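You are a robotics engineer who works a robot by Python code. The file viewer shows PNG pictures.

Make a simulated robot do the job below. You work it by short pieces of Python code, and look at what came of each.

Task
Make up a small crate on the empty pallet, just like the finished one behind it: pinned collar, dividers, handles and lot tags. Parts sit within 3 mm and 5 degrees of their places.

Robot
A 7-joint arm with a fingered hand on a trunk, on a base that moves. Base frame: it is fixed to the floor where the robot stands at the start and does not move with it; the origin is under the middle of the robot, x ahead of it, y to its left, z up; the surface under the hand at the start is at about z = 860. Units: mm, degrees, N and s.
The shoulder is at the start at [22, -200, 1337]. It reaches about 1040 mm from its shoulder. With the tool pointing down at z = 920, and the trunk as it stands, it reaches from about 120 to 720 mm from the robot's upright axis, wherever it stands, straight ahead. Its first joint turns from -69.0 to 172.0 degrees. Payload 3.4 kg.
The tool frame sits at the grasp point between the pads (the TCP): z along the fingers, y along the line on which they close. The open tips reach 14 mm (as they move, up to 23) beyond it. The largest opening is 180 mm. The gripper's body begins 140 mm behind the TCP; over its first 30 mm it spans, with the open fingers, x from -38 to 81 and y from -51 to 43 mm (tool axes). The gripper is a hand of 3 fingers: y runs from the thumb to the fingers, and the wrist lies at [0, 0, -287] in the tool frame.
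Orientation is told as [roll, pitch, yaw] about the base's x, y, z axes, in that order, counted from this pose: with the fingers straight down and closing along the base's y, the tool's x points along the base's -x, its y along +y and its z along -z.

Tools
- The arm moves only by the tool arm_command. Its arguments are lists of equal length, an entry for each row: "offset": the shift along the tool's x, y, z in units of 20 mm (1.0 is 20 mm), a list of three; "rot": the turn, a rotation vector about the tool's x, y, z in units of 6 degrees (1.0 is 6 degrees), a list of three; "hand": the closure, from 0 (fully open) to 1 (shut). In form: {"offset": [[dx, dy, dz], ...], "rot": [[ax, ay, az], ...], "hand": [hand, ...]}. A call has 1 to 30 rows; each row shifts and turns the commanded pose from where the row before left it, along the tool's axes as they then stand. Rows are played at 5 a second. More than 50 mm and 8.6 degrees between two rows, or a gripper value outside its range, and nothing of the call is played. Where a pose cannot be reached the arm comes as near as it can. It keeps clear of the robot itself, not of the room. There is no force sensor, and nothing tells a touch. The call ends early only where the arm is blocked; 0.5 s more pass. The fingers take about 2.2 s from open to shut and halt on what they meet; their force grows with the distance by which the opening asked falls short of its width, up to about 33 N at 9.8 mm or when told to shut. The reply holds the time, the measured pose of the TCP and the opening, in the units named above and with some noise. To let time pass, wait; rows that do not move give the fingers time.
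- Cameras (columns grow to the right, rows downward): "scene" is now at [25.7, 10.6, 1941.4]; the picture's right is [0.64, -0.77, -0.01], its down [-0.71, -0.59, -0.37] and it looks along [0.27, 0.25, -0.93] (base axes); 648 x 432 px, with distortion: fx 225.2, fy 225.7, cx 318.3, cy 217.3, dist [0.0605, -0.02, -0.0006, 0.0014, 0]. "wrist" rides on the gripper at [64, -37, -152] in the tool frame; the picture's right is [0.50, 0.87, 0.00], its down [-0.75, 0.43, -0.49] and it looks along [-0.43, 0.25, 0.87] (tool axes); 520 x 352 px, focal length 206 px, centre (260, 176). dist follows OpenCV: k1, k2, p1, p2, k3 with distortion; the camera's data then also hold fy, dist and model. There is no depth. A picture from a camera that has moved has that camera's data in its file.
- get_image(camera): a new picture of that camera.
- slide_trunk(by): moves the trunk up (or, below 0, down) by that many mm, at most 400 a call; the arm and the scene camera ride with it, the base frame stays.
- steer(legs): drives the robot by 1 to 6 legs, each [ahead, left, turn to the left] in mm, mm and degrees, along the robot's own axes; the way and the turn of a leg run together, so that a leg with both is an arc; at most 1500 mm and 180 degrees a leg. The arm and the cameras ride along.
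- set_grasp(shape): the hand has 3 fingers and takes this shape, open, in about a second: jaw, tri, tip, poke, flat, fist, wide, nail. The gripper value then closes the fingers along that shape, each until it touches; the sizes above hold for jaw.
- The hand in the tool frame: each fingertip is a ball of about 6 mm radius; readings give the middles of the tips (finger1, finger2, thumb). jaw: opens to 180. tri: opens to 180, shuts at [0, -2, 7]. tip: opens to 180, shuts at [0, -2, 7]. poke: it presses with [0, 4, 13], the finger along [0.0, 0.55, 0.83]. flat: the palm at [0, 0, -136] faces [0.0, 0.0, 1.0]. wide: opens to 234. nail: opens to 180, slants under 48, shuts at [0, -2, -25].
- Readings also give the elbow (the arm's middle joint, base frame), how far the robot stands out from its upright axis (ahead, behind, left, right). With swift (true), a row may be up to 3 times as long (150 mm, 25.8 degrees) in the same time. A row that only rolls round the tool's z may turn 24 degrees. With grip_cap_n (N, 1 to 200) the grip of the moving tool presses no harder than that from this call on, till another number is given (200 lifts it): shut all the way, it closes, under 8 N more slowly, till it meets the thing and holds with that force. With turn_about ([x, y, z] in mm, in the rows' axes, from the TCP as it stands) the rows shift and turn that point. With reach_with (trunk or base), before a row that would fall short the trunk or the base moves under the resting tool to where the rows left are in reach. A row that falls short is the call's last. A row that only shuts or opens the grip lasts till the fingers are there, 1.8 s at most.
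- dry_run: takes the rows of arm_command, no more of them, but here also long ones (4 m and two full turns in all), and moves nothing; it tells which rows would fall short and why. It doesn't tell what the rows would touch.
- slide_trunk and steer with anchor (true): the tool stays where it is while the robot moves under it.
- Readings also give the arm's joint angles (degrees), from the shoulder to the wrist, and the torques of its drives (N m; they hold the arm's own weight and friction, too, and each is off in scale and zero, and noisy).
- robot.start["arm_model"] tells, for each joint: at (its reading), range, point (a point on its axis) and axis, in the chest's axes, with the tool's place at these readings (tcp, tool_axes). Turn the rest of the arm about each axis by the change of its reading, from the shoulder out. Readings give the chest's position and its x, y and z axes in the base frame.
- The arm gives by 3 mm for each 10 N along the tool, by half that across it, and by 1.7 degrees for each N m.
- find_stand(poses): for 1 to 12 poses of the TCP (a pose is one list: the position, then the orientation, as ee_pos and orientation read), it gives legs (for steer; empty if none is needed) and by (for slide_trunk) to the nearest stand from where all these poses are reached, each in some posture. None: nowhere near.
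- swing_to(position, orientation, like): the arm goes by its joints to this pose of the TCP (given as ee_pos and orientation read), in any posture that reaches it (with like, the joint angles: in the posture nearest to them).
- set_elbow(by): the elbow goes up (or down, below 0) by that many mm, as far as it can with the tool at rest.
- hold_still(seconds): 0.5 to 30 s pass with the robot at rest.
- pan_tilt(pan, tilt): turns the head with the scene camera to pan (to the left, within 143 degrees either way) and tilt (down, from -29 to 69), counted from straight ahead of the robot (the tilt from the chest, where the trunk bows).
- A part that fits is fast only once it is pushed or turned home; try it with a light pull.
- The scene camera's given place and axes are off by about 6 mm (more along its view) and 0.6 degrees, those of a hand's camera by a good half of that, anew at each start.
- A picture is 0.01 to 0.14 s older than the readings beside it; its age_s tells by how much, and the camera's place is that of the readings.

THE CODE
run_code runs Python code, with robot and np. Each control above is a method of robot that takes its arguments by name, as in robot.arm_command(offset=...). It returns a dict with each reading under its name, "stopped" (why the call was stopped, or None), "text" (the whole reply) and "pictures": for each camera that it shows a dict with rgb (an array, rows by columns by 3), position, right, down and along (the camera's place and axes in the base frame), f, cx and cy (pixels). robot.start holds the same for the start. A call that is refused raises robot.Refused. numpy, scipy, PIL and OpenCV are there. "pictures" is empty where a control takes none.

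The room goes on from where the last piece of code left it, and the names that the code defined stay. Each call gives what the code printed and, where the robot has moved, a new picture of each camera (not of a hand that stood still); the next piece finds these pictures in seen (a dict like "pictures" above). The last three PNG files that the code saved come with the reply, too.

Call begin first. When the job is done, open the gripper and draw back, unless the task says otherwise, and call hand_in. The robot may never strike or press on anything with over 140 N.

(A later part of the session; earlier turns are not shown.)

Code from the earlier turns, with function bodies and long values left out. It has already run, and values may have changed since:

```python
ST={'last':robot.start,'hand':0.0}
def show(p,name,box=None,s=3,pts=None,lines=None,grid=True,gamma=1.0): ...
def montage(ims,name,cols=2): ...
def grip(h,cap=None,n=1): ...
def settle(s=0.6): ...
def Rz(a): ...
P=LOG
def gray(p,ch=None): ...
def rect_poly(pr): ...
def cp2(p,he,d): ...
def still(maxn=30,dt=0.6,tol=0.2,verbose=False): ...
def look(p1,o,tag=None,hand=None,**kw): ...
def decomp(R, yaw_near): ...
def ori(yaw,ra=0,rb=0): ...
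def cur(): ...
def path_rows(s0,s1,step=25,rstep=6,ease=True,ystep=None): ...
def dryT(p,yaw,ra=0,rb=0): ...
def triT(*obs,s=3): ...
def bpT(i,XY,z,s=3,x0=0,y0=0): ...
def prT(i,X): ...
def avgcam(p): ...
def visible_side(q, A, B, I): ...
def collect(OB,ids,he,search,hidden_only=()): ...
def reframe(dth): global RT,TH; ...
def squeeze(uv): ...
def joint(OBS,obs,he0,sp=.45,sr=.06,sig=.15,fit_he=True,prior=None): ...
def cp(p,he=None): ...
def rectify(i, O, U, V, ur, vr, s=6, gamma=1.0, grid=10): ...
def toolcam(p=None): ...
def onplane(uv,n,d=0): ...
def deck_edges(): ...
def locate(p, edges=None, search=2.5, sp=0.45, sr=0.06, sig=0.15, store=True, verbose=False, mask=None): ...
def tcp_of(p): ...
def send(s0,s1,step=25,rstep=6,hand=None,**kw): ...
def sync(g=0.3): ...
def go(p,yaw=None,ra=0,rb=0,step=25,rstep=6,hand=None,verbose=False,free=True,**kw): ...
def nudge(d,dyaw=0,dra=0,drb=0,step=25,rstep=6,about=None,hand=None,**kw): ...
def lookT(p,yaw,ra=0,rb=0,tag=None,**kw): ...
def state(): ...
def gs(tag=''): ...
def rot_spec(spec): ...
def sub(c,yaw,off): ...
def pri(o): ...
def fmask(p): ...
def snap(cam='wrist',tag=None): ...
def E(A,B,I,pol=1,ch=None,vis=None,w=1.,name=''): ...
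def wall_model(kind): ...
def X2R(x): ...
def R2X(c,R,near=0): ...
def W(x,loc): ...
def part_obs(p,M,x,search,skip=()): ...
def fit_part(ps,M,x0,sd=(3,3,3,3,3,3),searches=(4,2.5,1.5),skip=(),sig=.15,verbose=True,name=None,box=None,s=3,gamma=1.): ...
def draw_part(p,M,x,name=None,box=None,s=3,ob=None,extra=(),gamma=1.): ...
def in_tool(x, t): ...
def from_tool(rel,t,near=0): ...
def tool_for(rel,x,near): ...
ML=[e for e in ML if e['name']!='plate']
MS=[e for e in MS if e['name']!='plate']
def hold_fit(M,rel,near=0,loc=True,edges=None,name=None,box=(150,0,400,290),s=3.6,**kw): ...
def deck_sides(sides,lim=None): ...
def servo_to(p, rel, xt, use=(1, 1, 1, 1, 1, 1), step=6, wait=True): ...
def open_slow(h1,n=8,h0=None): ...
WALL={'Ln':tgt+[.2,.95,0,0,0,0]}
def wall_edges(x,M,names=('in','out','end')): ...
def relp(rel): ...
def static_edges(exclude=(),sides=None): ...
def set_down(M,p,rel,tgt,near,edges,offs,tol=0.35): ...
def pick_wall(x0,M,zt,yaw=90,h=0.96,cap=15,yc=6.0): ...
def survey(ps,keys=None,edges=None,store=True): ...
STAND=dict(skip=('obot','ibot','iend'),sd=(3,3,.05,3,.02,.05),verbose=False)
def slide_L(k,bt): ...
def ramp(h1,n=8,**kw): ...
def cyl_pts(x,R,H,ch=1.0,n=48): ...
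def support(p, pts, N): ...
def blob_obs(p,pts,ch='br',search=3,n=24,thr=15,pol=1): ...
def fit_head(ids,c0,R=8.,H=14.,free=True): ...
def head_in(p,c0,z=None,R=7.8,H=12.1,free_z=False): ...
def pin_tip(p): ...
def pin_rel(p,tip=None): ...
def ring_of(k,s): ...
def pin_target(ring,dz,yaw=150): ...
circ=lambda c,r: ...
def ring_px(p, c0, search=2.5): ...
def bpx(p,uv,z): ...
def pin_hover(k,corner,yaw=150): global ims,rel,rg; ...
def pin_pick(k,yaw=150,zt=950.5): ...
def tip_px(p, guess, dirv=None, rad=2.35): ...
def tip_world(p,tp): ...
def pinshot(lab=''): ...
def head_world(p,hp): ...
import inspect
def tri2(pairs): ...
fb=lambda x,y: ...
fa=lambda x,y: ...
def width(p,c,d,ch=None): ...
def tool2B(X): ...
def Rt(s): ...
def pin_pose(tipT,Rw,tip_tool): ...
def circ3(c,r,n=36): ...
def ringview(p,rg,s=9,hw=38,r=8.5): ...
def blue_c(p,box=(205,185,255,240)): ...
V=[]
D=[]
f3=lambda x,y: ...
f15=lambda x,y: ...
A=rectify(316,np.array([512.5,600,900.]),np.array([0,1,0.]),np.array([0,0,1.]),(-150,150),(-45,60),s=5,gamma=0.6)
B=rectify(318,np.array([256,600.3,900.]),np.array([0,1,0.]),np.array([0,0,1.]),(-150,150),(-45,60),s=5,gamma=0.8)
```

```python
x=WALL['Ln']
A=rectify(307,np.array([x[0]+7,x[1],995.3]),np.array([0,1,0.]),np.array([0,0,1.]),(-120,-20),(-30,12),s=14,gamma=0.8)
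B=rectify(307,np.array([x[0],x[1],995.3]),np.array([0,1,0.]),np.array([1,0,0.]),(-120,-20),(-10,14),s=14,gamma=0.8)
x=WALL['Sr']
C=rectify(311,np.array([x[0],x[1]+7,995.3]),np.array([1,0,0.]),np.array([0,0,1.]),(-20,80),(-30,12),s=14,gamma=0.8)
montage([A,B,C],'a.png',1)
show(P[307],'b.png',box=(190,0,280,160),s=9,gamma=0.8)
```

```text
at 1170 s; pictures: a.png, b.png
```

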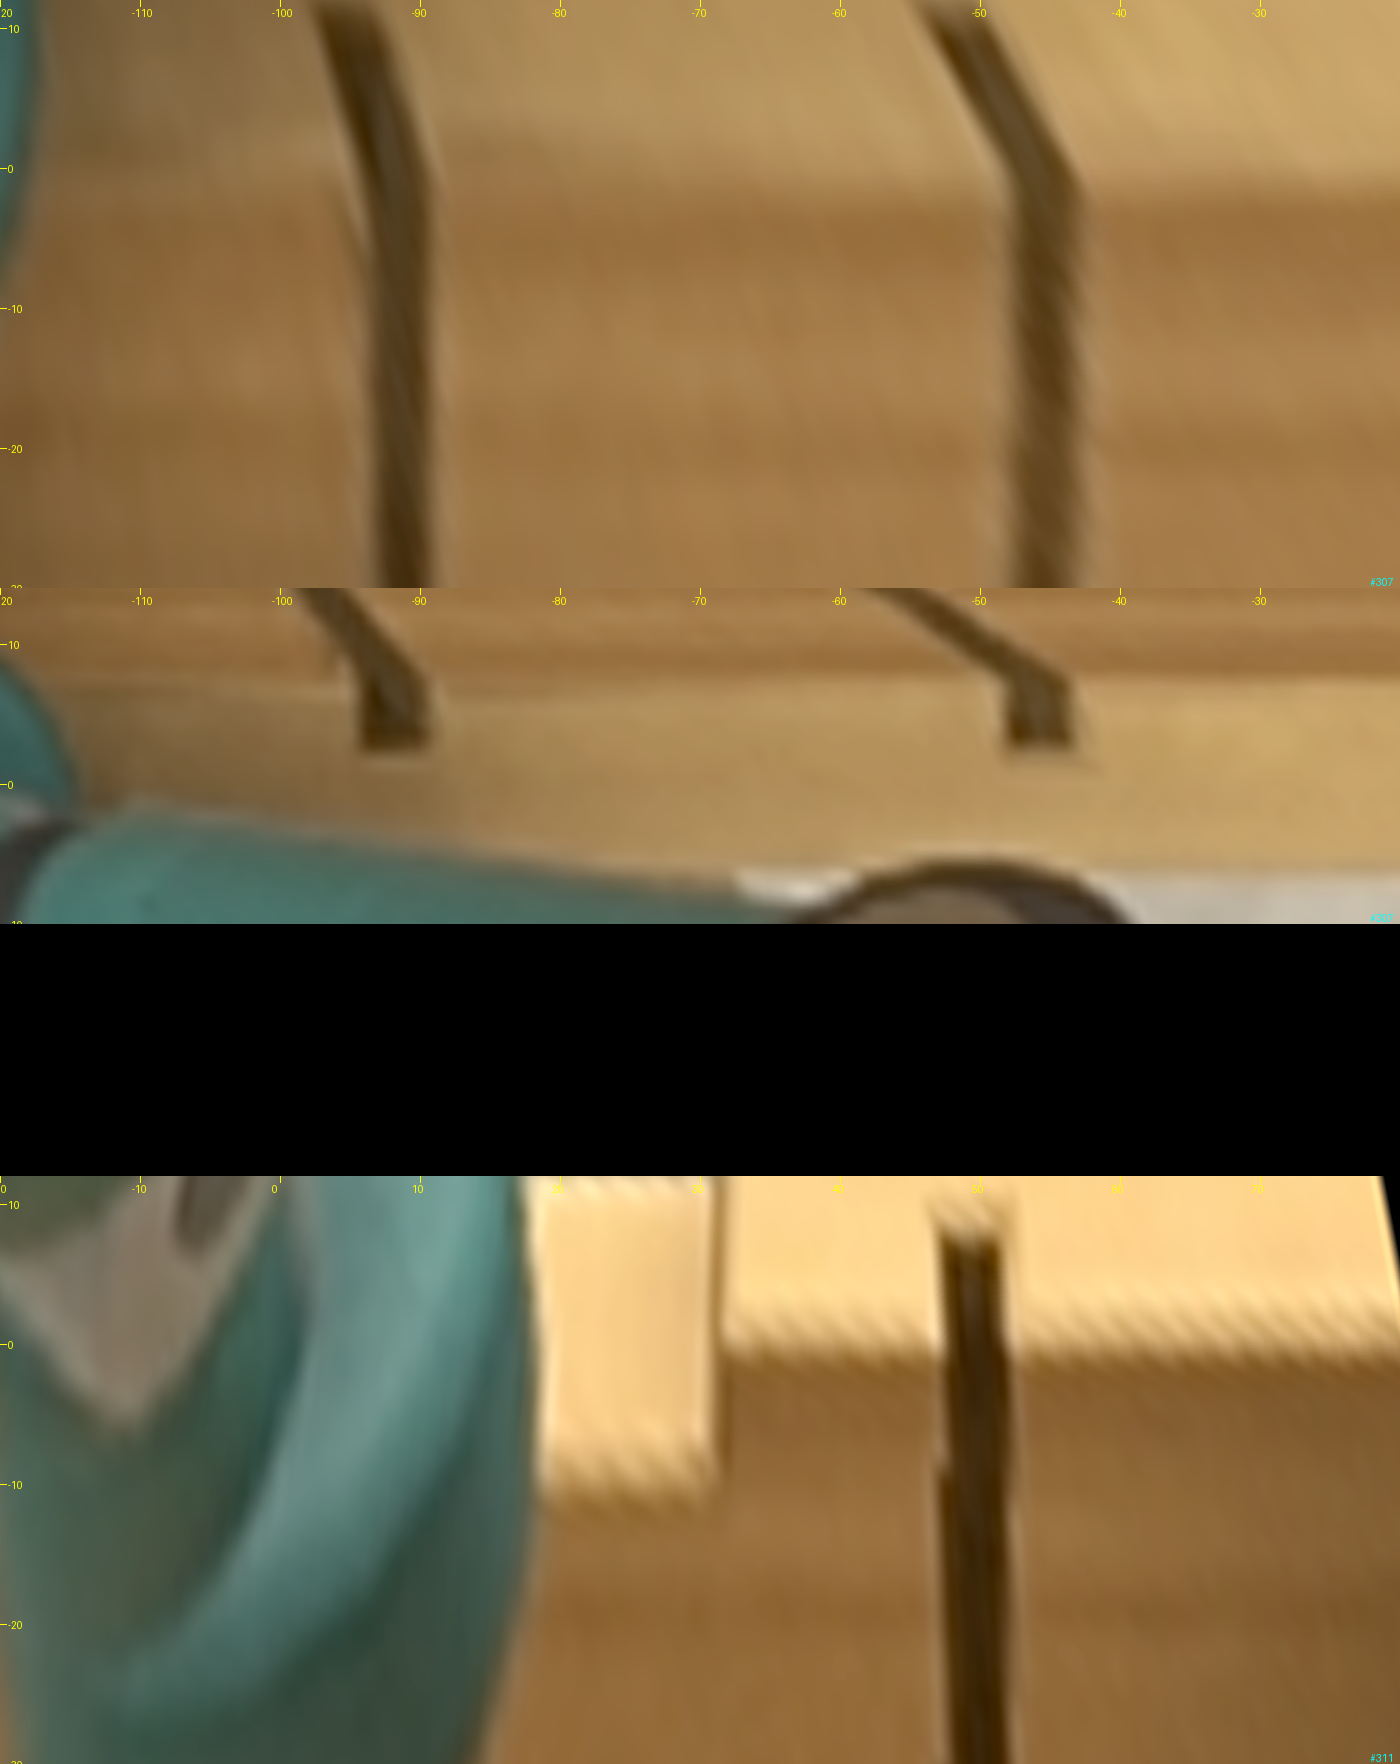

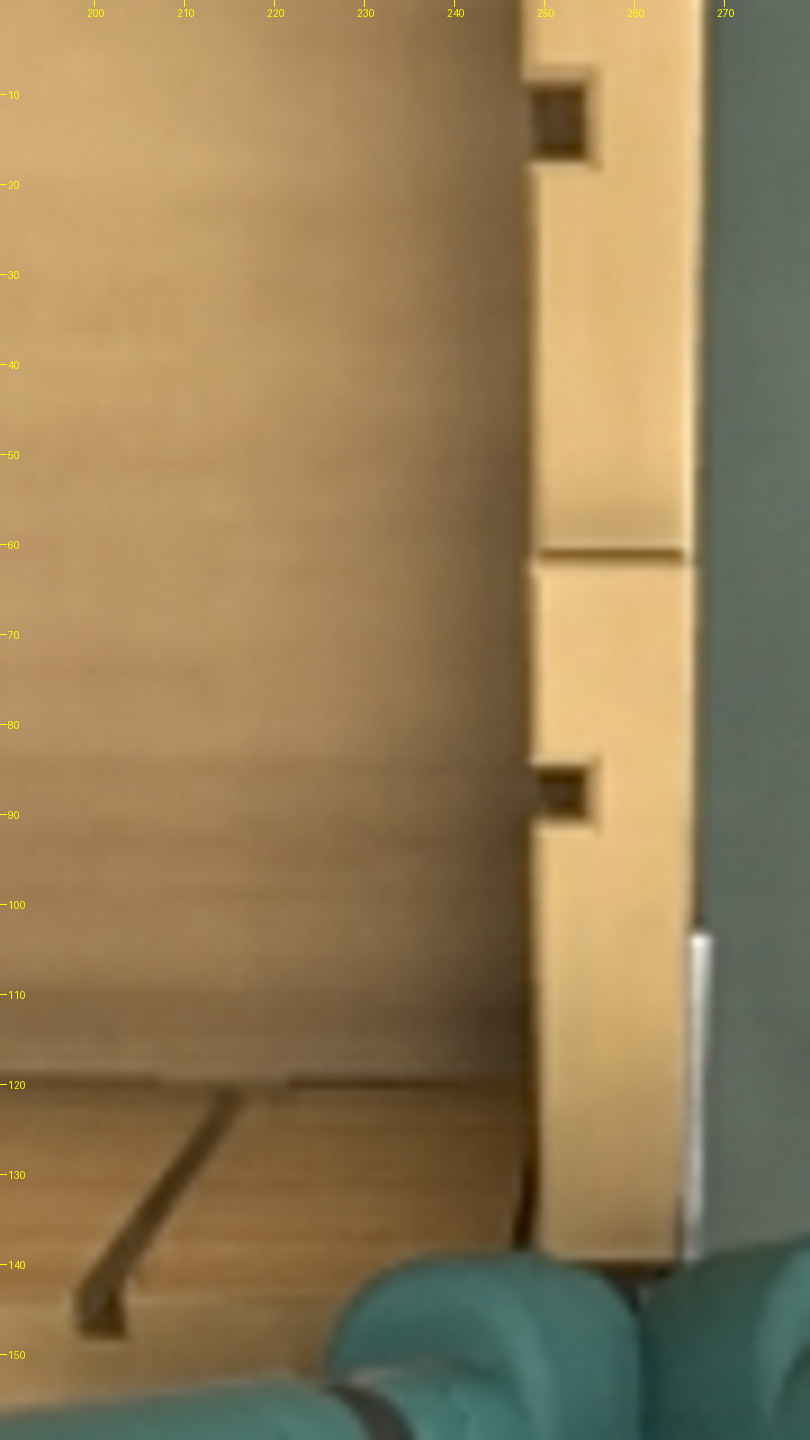

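```python
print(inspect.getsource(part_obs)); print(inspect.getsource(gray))
def div_model(kind,L=None,H=64,ch=None,pol=1,bot=True):
    L=L or (280 if kind=='D' else 200); h=L/2; t=2.0
    e0,e1=(10,36) if kind=='D' else (11.5,37.5)
    M=[]
    if kind=='D': segs=[(-h+2,-97),(-87,-51),(51,87),(97,h-2)]
    else: segs=[(-h+2,-42),(42,h-2)]
    for sx in (1,-1):
        n=np.array([sx,0,0.])
        for y0,y1 in segs:
            M.append(E([-sx*t,y0,0],[-sx*t,y1,0],[sx*t,y0,0],pol,ch,n,1,'far'))   # silhouette of the top's far edge
            M.append(E([sx*t,y0,0],[sx*t,y1,0],[-sx*t,y0,0],1,None,n,.6,'near'))
        for sy in (1,-1):
            M.append(E([-sx*t,sy*(e0+2),14],[-sx*t,sy*(e1-2),14],[sx*t,sy*e0,14],pol,ch,n,.7,'efar'))
            M.append(E([sx*t,sy*h,-3],[sx*t,sy*h,-H+3],[sx*t,0,-H/2],pol,ch,n,1,'end'))
        bs=[(-h+3,-88),(-62,62),(88,h-3)] if kind=='D' else [(-h+3,-55),(-43,-6),(6,43),(55,h-3)]
        if bot:
            for y0,y1 in bs: M.append(E([sx*t,y0,-H],[sx*t,y1,-H],[sx*t,y0,0],pol,ch,n,1,'bot'))
    return M
RG=(1.,-1.,0.); RB=(1.,0.,-1.)
MD=div_model('D',ch=(2.,-2.,0.))
RACK={}
for k,a in enumerate((510.5,474.5,438.5)):
    RACK['D%d'%k]=fit_part([P[312],P[313]],MD,[a,600,932.3,0,0,0],sd=(3,3,1,1,.2,2),skip=('bot',),name='a.png' if k==0 else None,box=(130,35,400,140),s=5.5,gamma=.7)
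for L in (278,279,280,281):
    fit_part([P[312],P[313],P[315],P[316]],div_model('D',L,ch=(2.,-2.,0.)),RACK['D0'],sd=(3,3,2,1,1,2))
draw_part(P[316],MD,RACK['D0'],'b.png',(130,100,400,200),5.5,gamma=.7)
```

```text
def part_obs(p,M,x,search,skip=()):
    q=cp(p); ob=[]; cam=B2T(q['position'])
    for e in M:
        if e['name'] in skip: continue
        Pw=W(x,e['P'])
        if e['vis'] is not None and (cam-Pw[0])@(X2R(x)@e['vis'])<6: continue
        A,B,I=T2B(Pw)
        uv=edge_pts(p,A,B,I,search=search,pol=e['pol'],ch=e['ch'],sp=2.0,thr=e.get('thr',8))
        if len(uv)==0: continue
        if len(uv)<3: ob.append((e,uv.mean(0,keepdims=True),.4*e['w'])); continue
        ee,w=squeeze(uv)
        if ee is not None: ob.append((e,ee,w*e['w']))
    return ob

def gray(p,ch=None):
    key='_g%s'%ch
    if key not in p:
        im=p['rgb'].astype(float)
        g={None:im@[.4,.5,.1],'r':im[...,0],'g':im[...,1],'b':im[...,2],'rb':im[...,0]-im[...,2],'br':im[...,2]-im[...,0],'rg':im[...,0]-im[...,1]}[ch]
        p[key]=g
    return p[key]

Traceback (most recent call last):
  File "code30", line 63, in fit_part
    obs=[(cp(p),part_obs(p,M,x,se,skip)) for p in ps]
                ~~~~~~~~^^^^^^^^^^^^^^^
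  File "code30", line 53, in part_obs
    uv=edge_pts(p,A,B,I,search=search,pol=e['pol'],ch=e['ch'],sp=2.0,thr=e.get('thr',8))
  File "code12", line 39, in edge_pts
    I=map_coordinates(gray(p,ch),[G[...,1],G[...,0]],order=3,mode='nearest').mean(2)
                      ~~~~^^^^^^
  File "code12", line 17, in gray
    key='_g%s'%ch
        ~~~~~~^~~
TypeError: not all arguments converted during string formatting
at 1170 s; pictures: none, as the robot has not moved
```

```python
_gray0=gray
def gray(p,ch=None):
    if ch in ('RG','RB','BR'):
        key='_g'+ch
        if key not in p:
            im=p['rgb'].astype(float)+6
            p[key]={'RG':150*np.log(im[...,0]/im[...,1]),'RB':100*np.log(im[...,0]/im[...,2]),'BR':100*np.log(im[...,2]/im[...,0])}[ch]
        return p[key]
    return _gray0(p,ch)
MD=div_model('D',ch='rg')
for e in MD: e['thr']=5
RACK={}
for k,a in enumerate((510.5,474.5,438.5)):
    RACK['D%d'%k]=fit_part([P[312],P[313]],MD,[a,600,932.3,0,0,0],sd=(3,3,1,1,.2,2),skip=('bot',),name='a.png' if k==0 else None,box=(130,35,400,140),s=5.5,gamma=.7)
for L in (278,279,280,281):
    fit_part([P[312],P[313],P[315],P[316]],div_model('D',L,ch='rg'),RACK['D0'],sd=(3,3,2,1,1,2))
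draw_part(P[316],MD,RACK['D0'],'b.png',(130,100,400,200),5.5,gamma=.7)
```

```text
fit [509.87, 600.87, 932.66, 0.04, 0.04, -1.16] sd [0.04, 0.4, 0.16, 0.03, 0.1, 0.2] n 44 rms 0.88
fit [474.16, 598.43, 932.93, 0.02, 0.09, 0.1] sd [0.04, 0.3, 0.16, 0.03, 0.09, 0.22] n 48 rms 0.98
fit [438.4, 598.85, 933.15, 0.04, -0.06, 0.25] sd [0.05, 0.28, 0.17, 0.03, 0.09, 0.19] n 48 rms 1.00
fit [509.98, 600.32, 932.04, 0.03, -0.06, -0.12] sd [0.03, 0.12, 0.08, 0.02, 0.05, 0.08] n 93 rms 0.95
fit [509.96, 599.94, 932.03, 0.02, -0.07, -0.13] sd [0.03, 0.14, 0.08, 0.02, 0.05, 0.08] n 95 rms 1.02
fit [509.97, 599.39, 932.04, 0.02, -0.06, -0.13] sd [0.03, 0.14, 0.08, 0.02, 0.05, 0.08] n 94 rms 1.09
fit [509.96, 601.57, 932.03, 0.03, -0.07, -0.06] sd [0.03, 0.19, 0.08, 0.02, 0.05, 0.08] n 93 rms 1.17
at 1170 s; pictures: a.png, b.png
```

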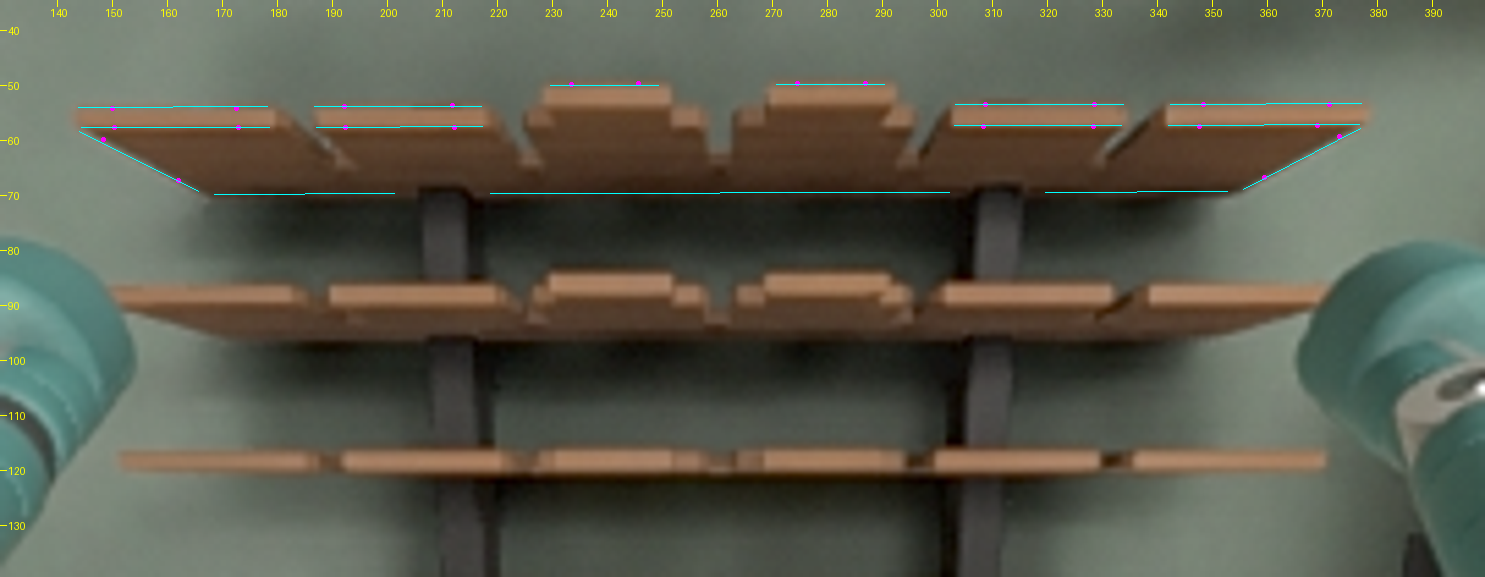

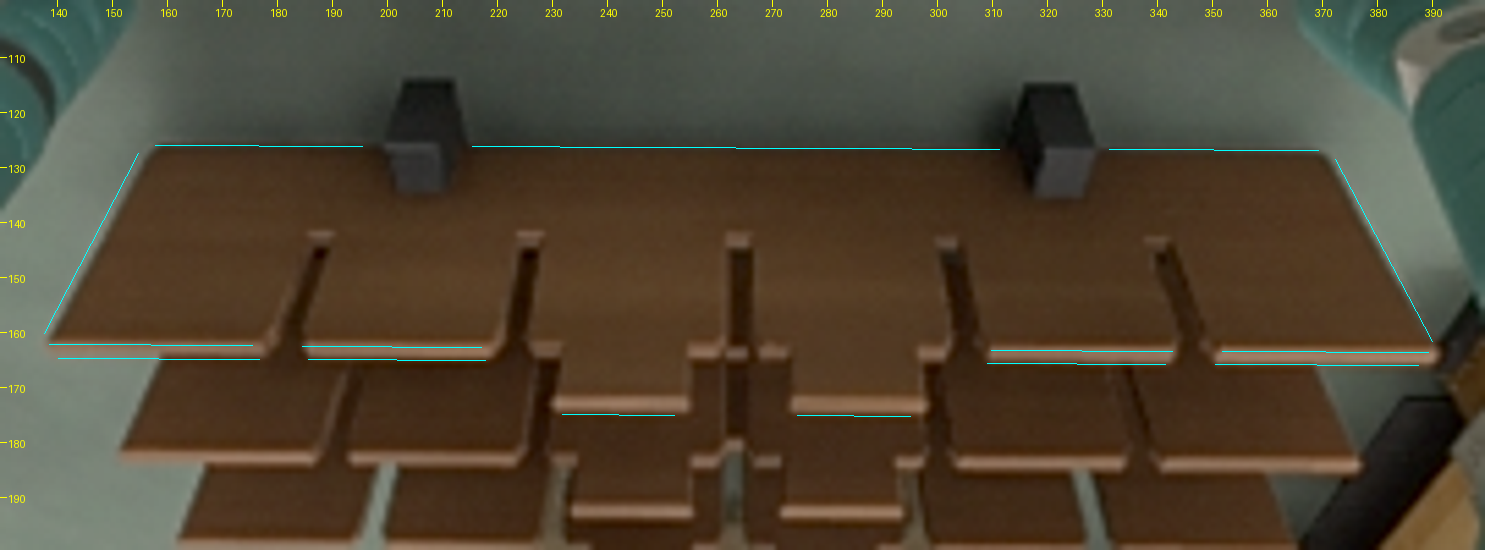

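```python
MD=div_model('D',278,ch='rg')
for e in MD: e['thr']=5
RACK={'D0':np.array([510,600,932.1,0,0,0.]),'D1':np.array([474.1,600,932.1,0,0,0.]),'D2':np.array([438.2,600,932.1,0,0,0.])}
go([320,590,1040],300,0,0,rstep=8)
grip(0.89)
go([470,577,1020],90,0,0,rstep=8,verbose=True)
go([507.3,577,972],90,0,0,step=15,verbose=True)
p=snap(); x=fit_part(p,MD,RACK['D0'],sd=(3,3,1,1,.2,2),name='a.png',box=(150,0,400,300),s=4.5,gamma=.7)
print(relp(in_tool(x,tcp_of(p))))
```

```text
t 1183.3 [ 469.1  577.  1019.3   90.     0.1    0.1] off [-0.9  0.  -0.7  0.   0.1  0.1] j [80, 9, -81, 84, -101, 96, 74]
t 1185.8 [509.3 576.4 972.5  90.    0.1   0.1] off [ 2.  -0.6  0.5  0.   0.1  0.1] j [78, 8, -83, 76, -104, 92, 67]
fit [509.06, 599.92, 931.46, 0.05, -0.01, -0.27] sd [0.14, 0.35, 0.74, 0.04, 0.18, 0.09] n 30 rms 0.73
[23.35, -0.72, -41.25, -89.93, -0.36, 0.08]
at 1186 s; pictures: scene, wrist, a.png
```

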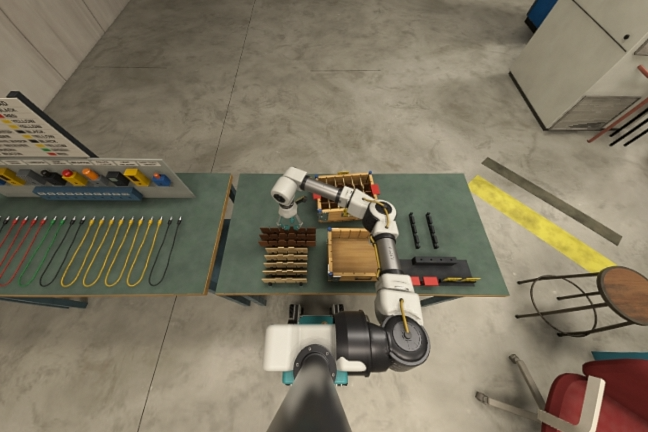

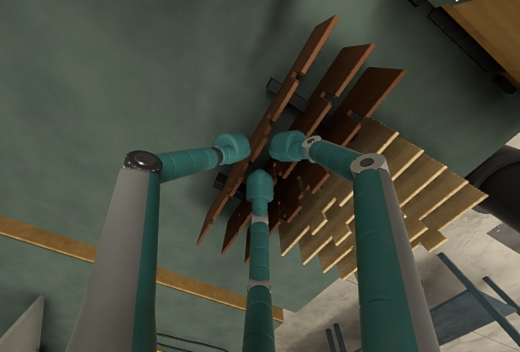

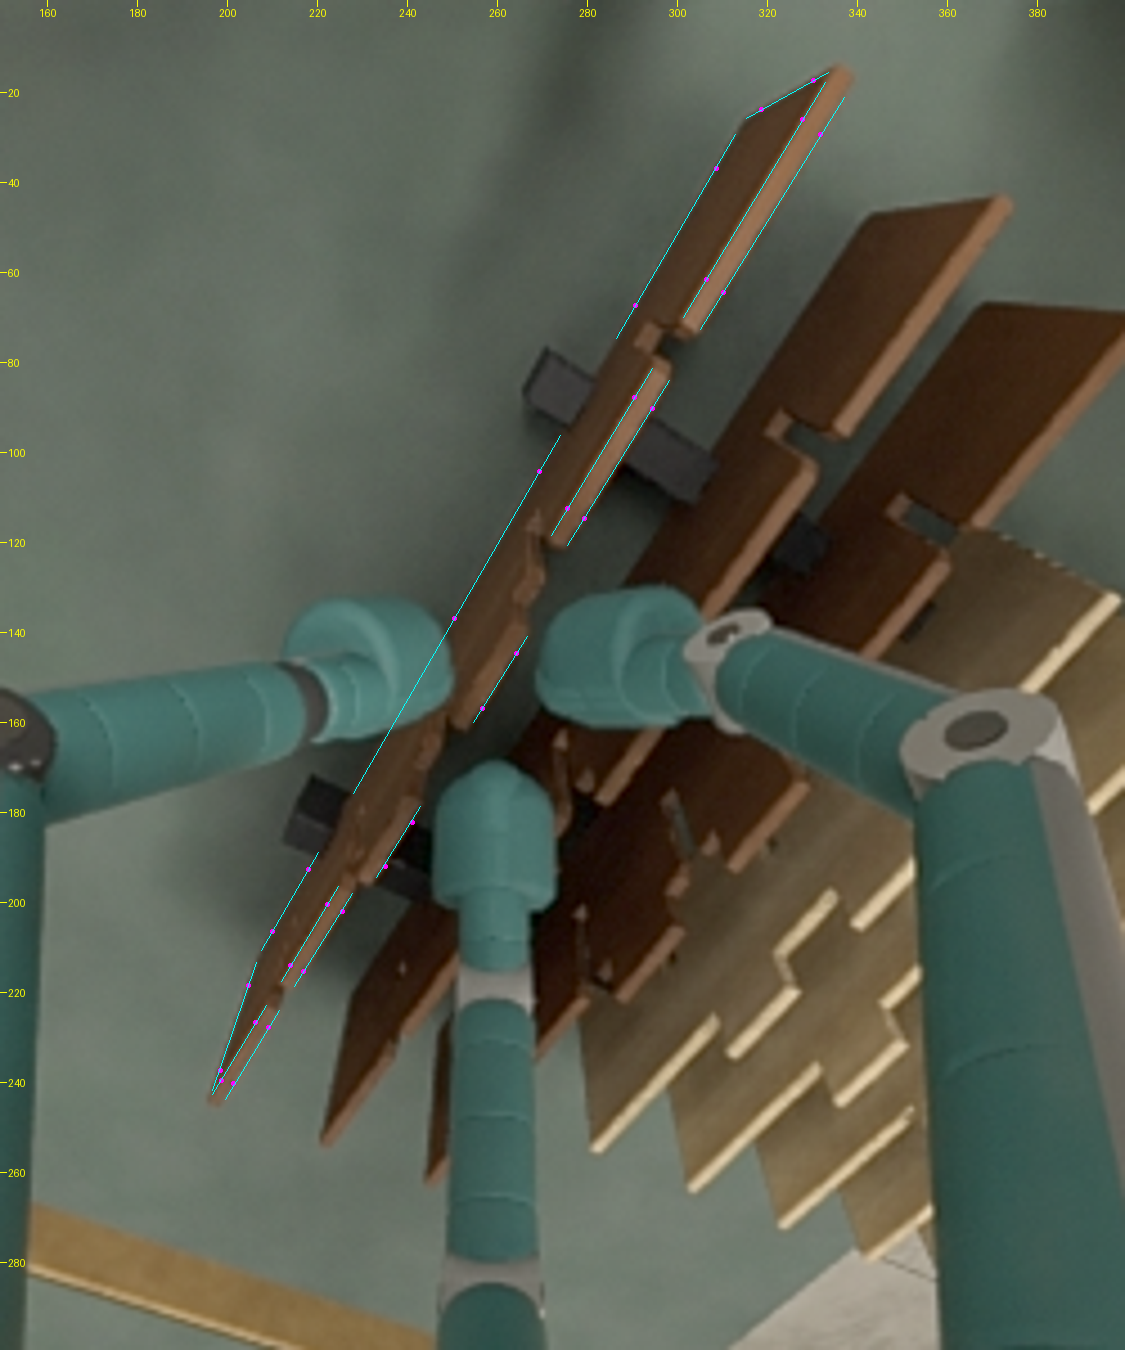

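```python
REL0=(np.array([23,-2.6,-10.0]),Rz(-90))
d=servo_to(p,REL0,x,use=(1,1,1,1,0,0),step=8); print(d); state()
p=snap(); x=fit_part(p,MD,x,sd=(3,3,1,1,.2,2)); print(relp(in_tool(x,tcp_of(p))))
ims=[show(p,None,box=(150,0,400,300),s=2,gamma=.7)]
ramp(1.0,n=6,grip_cap_n=15); settle(0.8); gs()
p=snap(); x=fit_part(p,MD,x,sd=(3,3,1,1,.2,2)); rel=in_tool(x,tcp_of(p)); print(relp(rel))
ims.append(draw_part(p,MD,x,None,(150,0,400,300),2,gamma=.7))
nudge([0,0,25],step=5); still(); gs()
p=snap(); x=fit_part(p,MD,from_tool(rel,tcp_of(p),0)); rel=in_tool(x,tcp_of(p)); print(relp(rel))
ims.append(draw_part(p,MD,x,None,(150,0,400,300),2,gamma=.7))
montage(ims,'a.png',3)
```

```text
[ -2.    0.4 -31.2   0.1  -0.   -0. ]
t 1188.1 tcp [506.5 577.8 941.1  90.    0.1   0.1] cmd [505.9 577.2 940.9  90.1   0.    0. ] w 19.1 tips [[14.6, 8.2, 6.3], [-14.8, 8.2, 7.2], [-0.2, -16.0, 6.9]] tq [32.22, -0.99, 6.78, 4.48, 0.67, -0.01, 0.07]
fit [509.68, 599.52, 930.67, -0.01, 0.01, -0.32] sd [0.13, 0.39, 0.62, 0.04, 0.18, 0.09] n 30 rms 0.79
[21.08, -3.12, -10.72, -89.95, -0.41, 0.05]
 w 11.6 tips [[4.1, 4.1, 4.1], [-4.1, 4.2, 4.5], [0.3, -8.8, 5.4]]
fit [508.6, 599.0, 930.92, -0.08, 0.09, -0.91] sd [0.12, 0.38, 0.57, 0.04, 0.18, 0.09] n 28 rms 0.69
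[20.59, -1.86, -10.42, -90.02, -0.99, -0.03]
 w 11.5 tips [[4.1, 4.1, 4.1], [-4.1, 4.2, 4.5], [0.3, -8.8, 5.4]]
fit [507.95, 598.04, 955.03, -0.58, -2.16, -0.05] sd [0.23, 0.89, 0.97, 0.1, 0.47, 0.12] n 28 rms 0.64
[19.61, -1.74, -12.2, -90.5, -0.13, 2.22]
at 1193 s; pictures: scene, wrist, a.png
```

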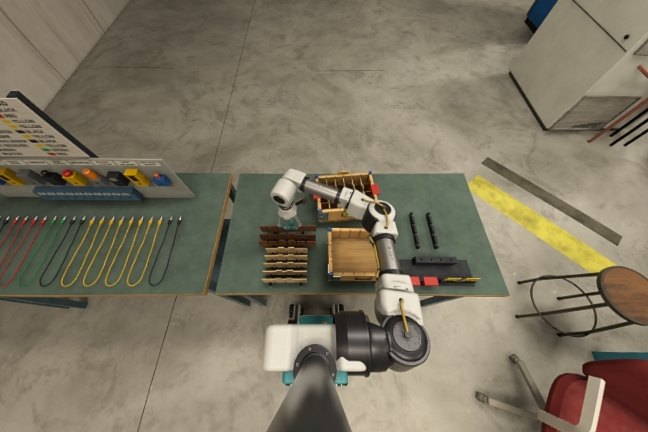

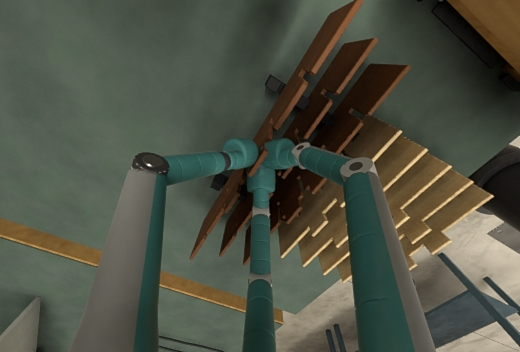

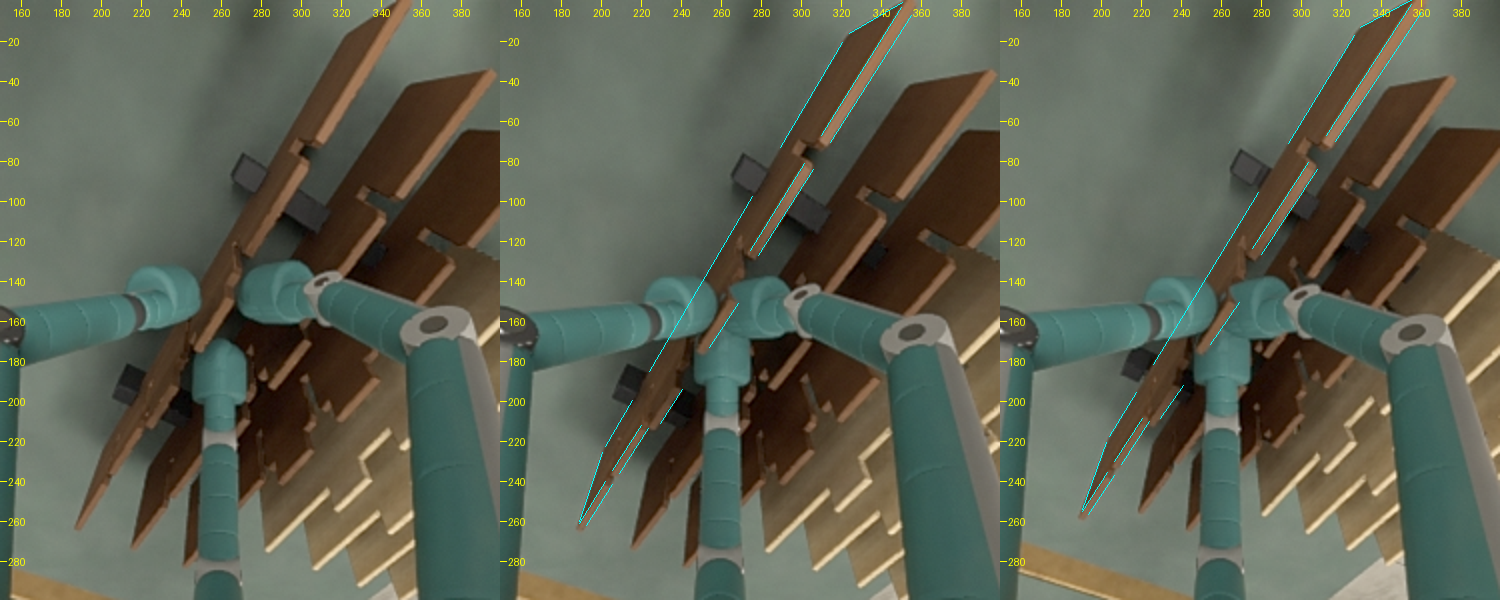

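```python
for k in range(3):
    settle(2.5)
    p=snap(); x=fit_part(p,MD,from_tool(rel,tcp_of(p),0),verbose=False); rel=in_tool(x,tcp_of(p)); print(ST['last']['t'],relp(rel))
draw_part(p,MD,x,'a.png',(170,0,380,280),5,gamma=.7)
```

```text
1195.5 [19.79, -1.8, -11.93, -90.5, -0.08, 2.28]
1198.0 [19.64, -1.74, -12.25, -90.53, -0.11, 2.19]
1200.5 [19.68, -1.79, -11.93, -90.52, -0.09, 2.18]
at 1200 s; pictures: scene, wrist, a.png
```

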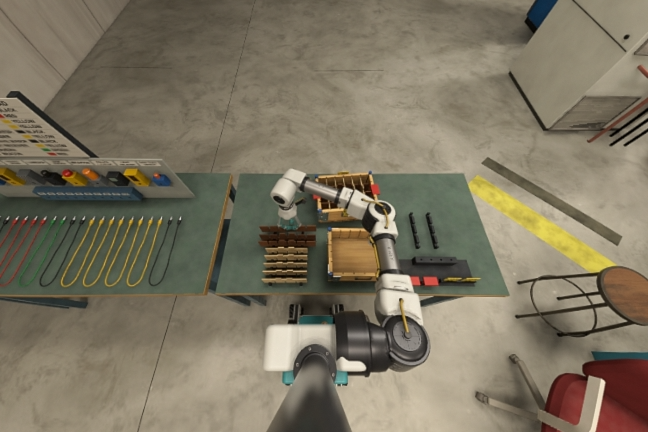

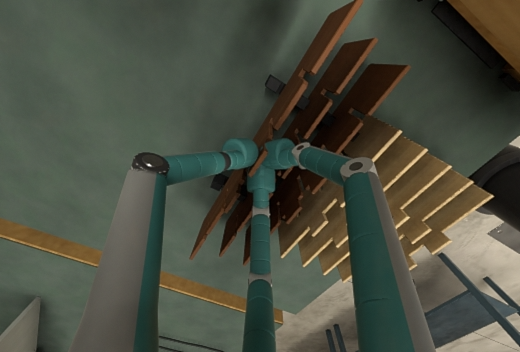

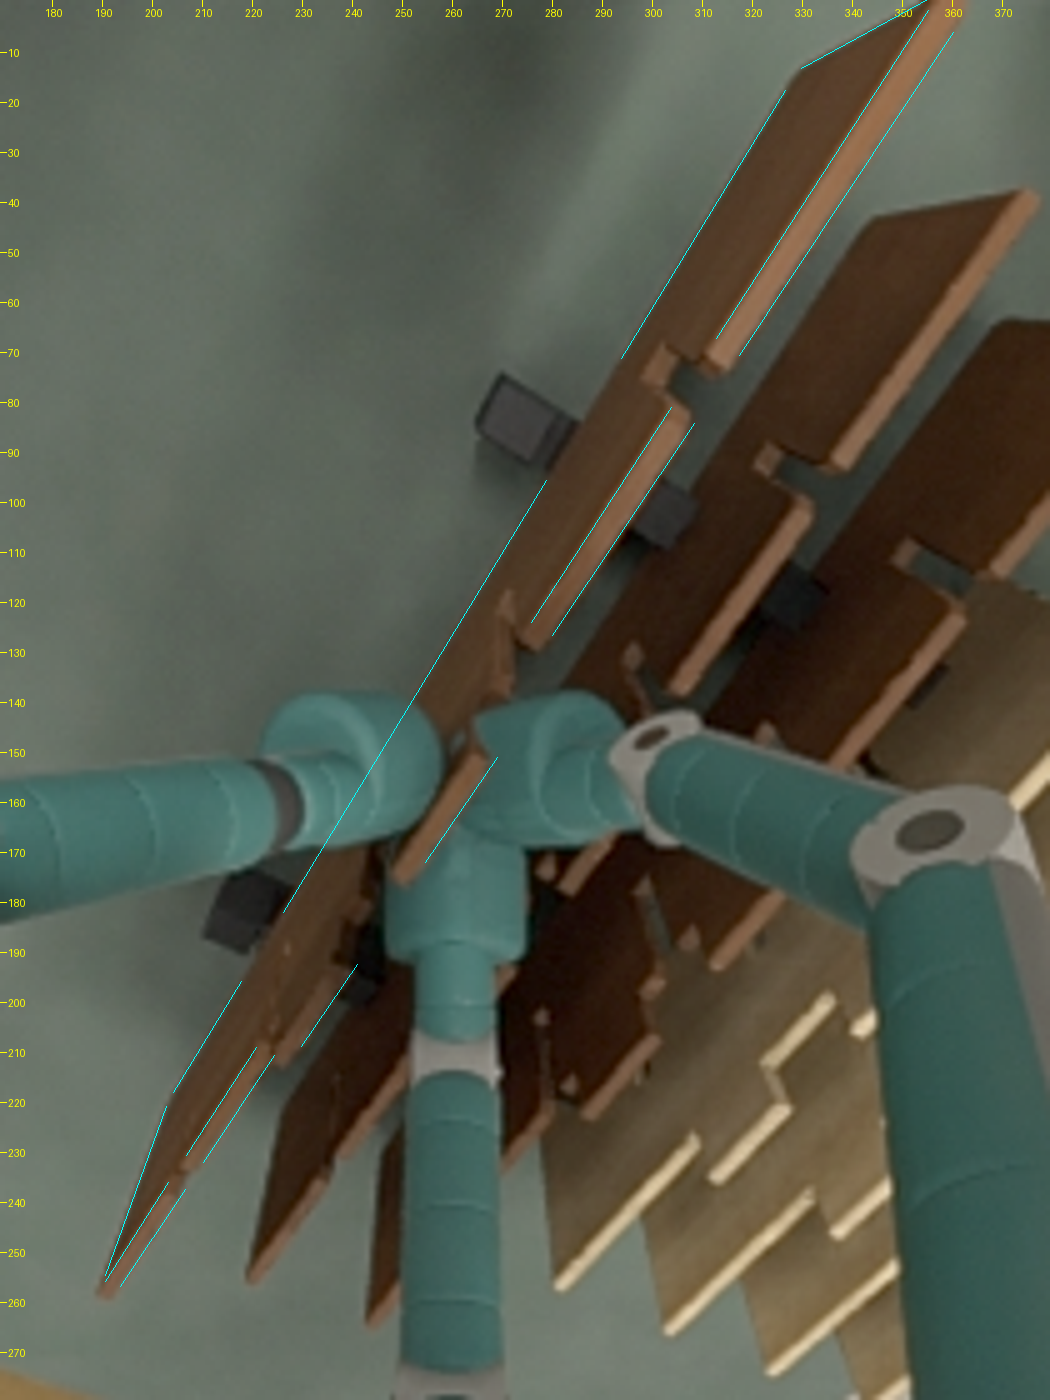

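```python
def crate_edges(names=('in','out','end','gr'),walls=None):
    Es=[]
    for k,xw in WALL.items():
        if walls is None or k in walls: Es+=wall_edges(xw,ML if k[0]=='L' else MS,names)
    return Es
print([ (e['P'].tolist(),e['pol']) for e in MS if e['name']=='gr'])
for it in range(3):
    for v in V: locate(v,crate_edges(('in','out','gr')),search=1.8)
    for k in WALL:
        WALL[k]=fit_part(V,ML if k[0]=='L' else MS,WALL[k],searches=(2,1.5),**STAND)
print({k:w.round(2).tolist() for k,w in WALL.items()}); print([v['d'].round(2).tolist() for v in V])
def div_target(kind,i,z):
    # pose (centre of the body's top edge) for groove i
    if kind=='D':
        g1=W(WALL['Sr'],[7,-49*i,0]); g2=W(WALL['Sl'],[7,49*i,0]); c=(g1+g2)/2; d=g2-g1
        return np.r_[c[:2],z,np.degrees(np.arctan2(-d[0],d[1])),0,0]
    g1=W(WALL['Lf'],[7,-46*i,0]); g2=W(WALL['Ln'],[7,46*i,0]); c=(g1+g2)/2; d=g2-g1
    return np.r_[c[:2],z,np.degrees(np.arctan2(-d[0],d[1])),0,0]
print([div_target('D',i,0).round(2) for i in (1,0,-1)]); print([div_target('L',i,0).round(2) for i in (-2,0,2)])
t=cur(); go([t[0],t[1],1105],t[3],step=14)
xt=div_target('D',1,995.3+64+14); t1=tool_for(rel,xt,90); print(t1)
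go([t1[0],t1[1],1105],t1[3],t1[4],t1[5],step=16,verbose=True)
go(t1[:3],*t1[3:],step=8,verbose=True); gs()
p=snap(); locate(p,crate_edges(('in','out','gr')),verbose=True)
show(p,'a.png',s=3,gamma=.8)
```

```text
[([[3.2, -46.5, 0.0], [6.2, -46.5, 0.0], [4.5, -41.0, 0.0]], 1), ([[3.2, 51.5, 0.0], [6.2, 51.5, 0.0], [4.5, 57.0, 0.0]], 1), ([[3.2, -51.5, 0.0], [6.2, -51.5, 0.0], [4.5, -57.0, 0.0]], 1), ([[3.2, 46.5, 0.0], [6.2, 46.5, 0.0], [4.5, 41.0, 0.0]], 1)]
{'Ln': [264.71, 250.17, 995.35, 0.06, 0.02, -0.04], 'Lf': [470.93, 250.06, 995.35, 179.74, -0.01, 0.02], 'Sr': [367.8, 106.02, 995.35, 90.13, -0.0, -0.0], 'Sl': [368.16, 393.33, 995.31, -89.97, 0.0, -0.02]}
[[-0.2, -0.24, 0.36, -0.07, 0.03, -0.06], [-0.18, 0.22, 0.2, 0.03, 0.01, 0.02], [0.39, -0.03, -0.09, 0.04, -0.03, 0.05], [-0.2, -0.01, -0.07, 0.02, -0.0, -0.03]]
[array([417. , 249.8,   0. ,  -0.1,   0. ,   0. ]), array([368. , 249.7,   0. ,  -0.1,   0. ,   0. ]), array([319. , 249.6,   0. ,  -0.1,   0. ,   0. ])]
[array([367.7, 158.1,   0. ,  90. ,   0. ,   0. ]), array([367.8, 250.1,   0. ,  90. ,   0. ,   0. ]), array([368. , 342.1,   0. ,  90. ,   0. ,   0. ])]
[ 415.4  229.6 1084.5   90.4    2.2    0.1]
t 1210.7 [ 417.   229.2 1106.6   90.2    2.    -0.2] off [ 1.6 -0.4  1.6 -0.2 -0.2 -0.3] j [83, 63, -74, 115, -88, 99, 52]
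t 1213.3 [ 415.1  229.5 1084.8   90.2    2.    -0.2] off [-0.2 -0.1  0.3 -0.2 -0.2 -0.3] j [81, 63, -74, 116, -90, 97, 52]
 w 11.5 tips [[4.1, 4.1, 4.1], [-4.1, 4.2, 4.5], [0.3, -8.8, 5.4]]
loc 20 d [-0.58, -0.23, 0.03, 0.01, 0.03, 0.03] res [-0.7 -0.3  0.1  0.1 -0.1  0.2  0.4 -0.8  0.3  1.3 -0.1 -0.4  1.1 -0.5 -1.6 -1.9 -1.6 -1.5 -1.7 -1.1 -0.   0.2  0.   0.2  0.9  1.1  0.6  0.7 -2.5
  1.3 -2.3 -2.2 -1.7  0.3  0.7  0.6  0.6  0.7 -1.1  0.7]
at 1213 s; pictures: scene, wrist, a.png
```

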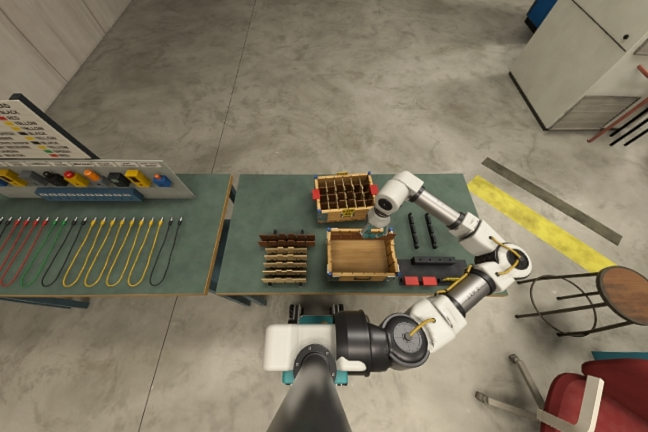

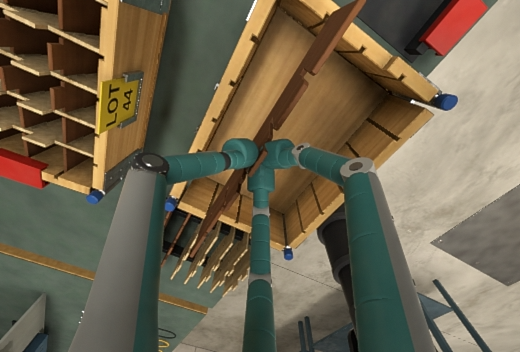

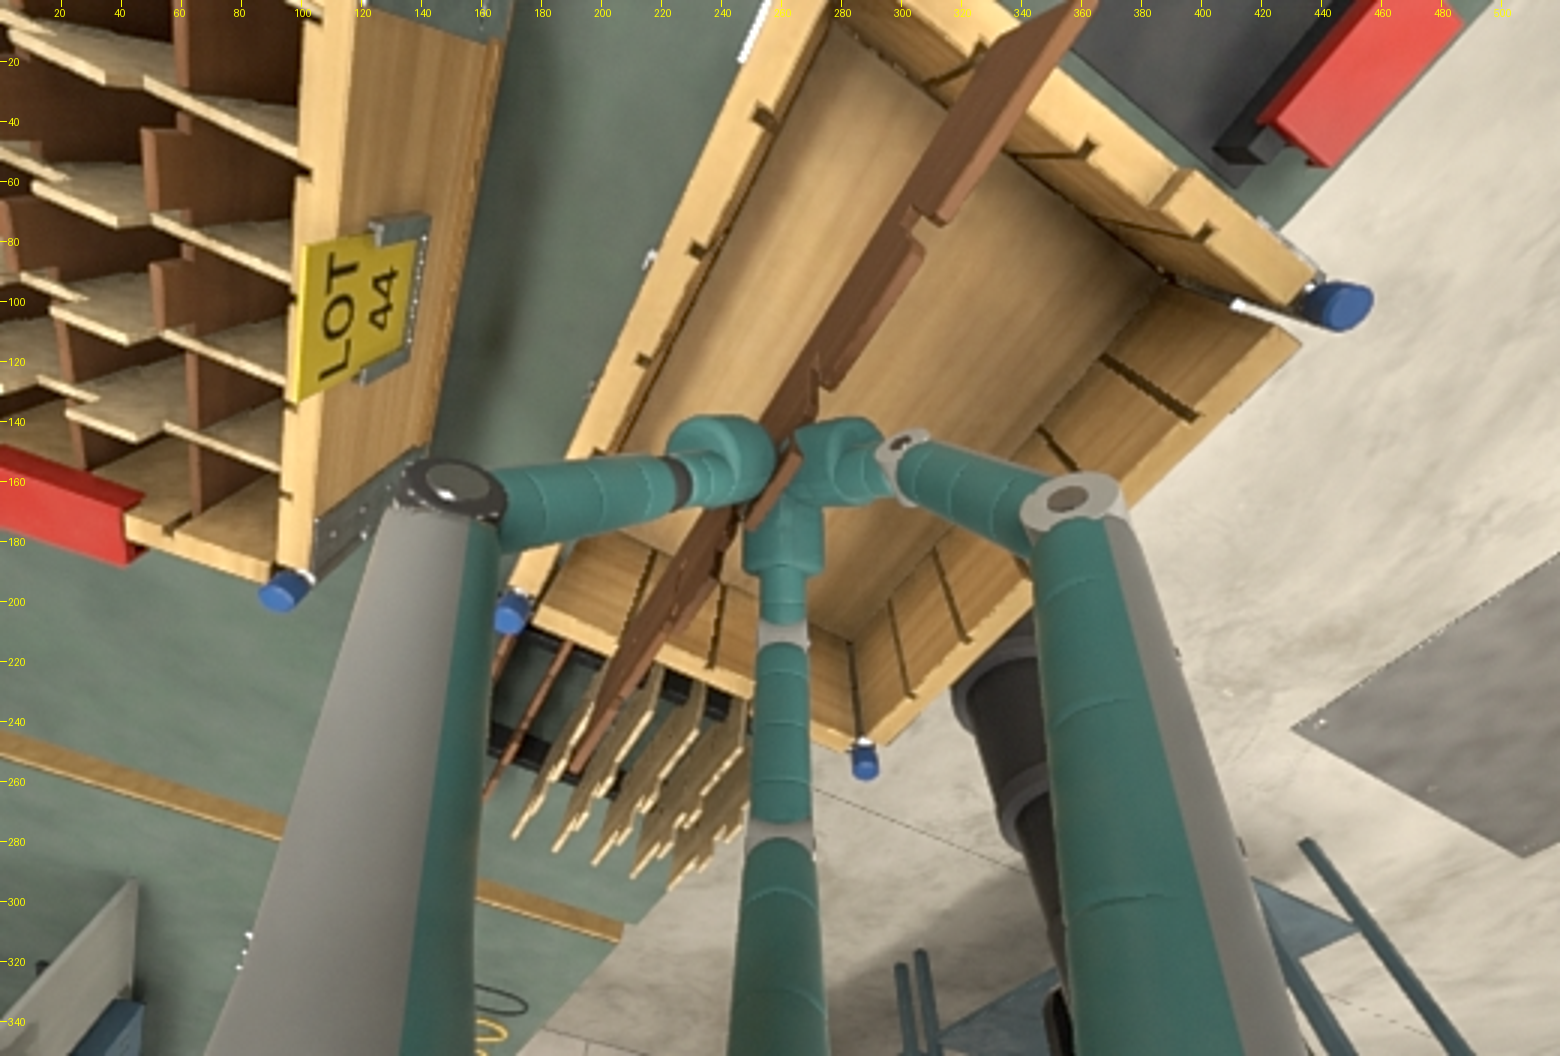

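```python
MDc=div_model('D',278,ch='g',pol=-1)
def corners(x,L,H=64): return W(x,[[0,-L/2,-H],[0,L/2,-H]])
def report(x,xt,L):
    c=corners(x,L); ct=corners(xt,L); R=X2R(xt)
    e=(c-ct)@R
    print('   ends: across %.2f %.2f along %.2f %.2f  z %.1f %.1f  lean %.2f'%(e[0,0],e[1,0],e[0,1],e[1,1],c[0,2],c[1,2],np.degrees((X2R(x)[:,2]@R)[0])))
    return e
def endviews(p,x,L,hw=22,s=11):
    out=[]
    for c in corners(x,L):
        q=prT(p,[c])[0]; out.append(show(p,None,box=(q[0]-hw,max(q[1]-hw,0),q[0]+hw,max(q[1]-hw,0)+2*hw),s=s,gamma=.8))
    return out
def dfit(M,rel,near,sd=(1,1,1,.5,.5,.7),**kw):
    p=snap(); locate(p,crate_edges(('in','out','gr')),search=2.0)
    t=tcp_of(p); x=fit_part(p,M,from_tool(rel,t,near),sd=sd,searches=(2.5,1.5),**kw)
    r=in_tool(x,t); print('   rel',relp(r),'d',p['d'].round(2).tolist()); return p,x,r
p,x,rel2=dfit(MDc,rel,0); report(x,xt,278)
xt=div_target('D',1,995.3+64+3); print(servo_to(p,rel2,xt,step=4))
p,x,rel2=dfit(MDc,rel2,0); report(x,xt,278)
montage(endviews(p,x,278,hw=26,s=14),'a.png',2)
draw_part(p,MDc,x,'b.png',(170,0,380,280),5,gamma=.8)
```

```text
fit [416.45, 249.29, 1072.8, -0.5, -0.88, 0.12] sd [0.18, 0.52, 0.76, 0.06, 0.3, 0.1] n 28 rms 1.29
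   rel [19.11, -1.93, -11.92, -90.8, 0.29, 2.99] d [-0.58, -0.23, 0.03, 0.01, 0.03, 0.03]
   ends: across -1.67 0.35 along -1.42 -1.46  z 1010.9 1006.7  lean 0.12
[  0.6   0.3 -10.8   0.4   0.9  -0.1]
fit [417.37, 251.64, 1063.44, 0.22, -0.11, 0.31] sd [0.18, 0.53, 0.77, 0.07, 0.32, 0.1] n 27 rms 1.07
   rel [19.37, -1.95, -12.0, -90.77, 0.29, 3.32] d [-0.67, 0.3, -0.95, -0.02, 0.02, -0.01]
   ends: across 0.76 -0.67 along 1.77 1.77  z 999.7 999.2  lean 0.31
at 1216 s; pictures: scene, wrist, a.png, b.png
```

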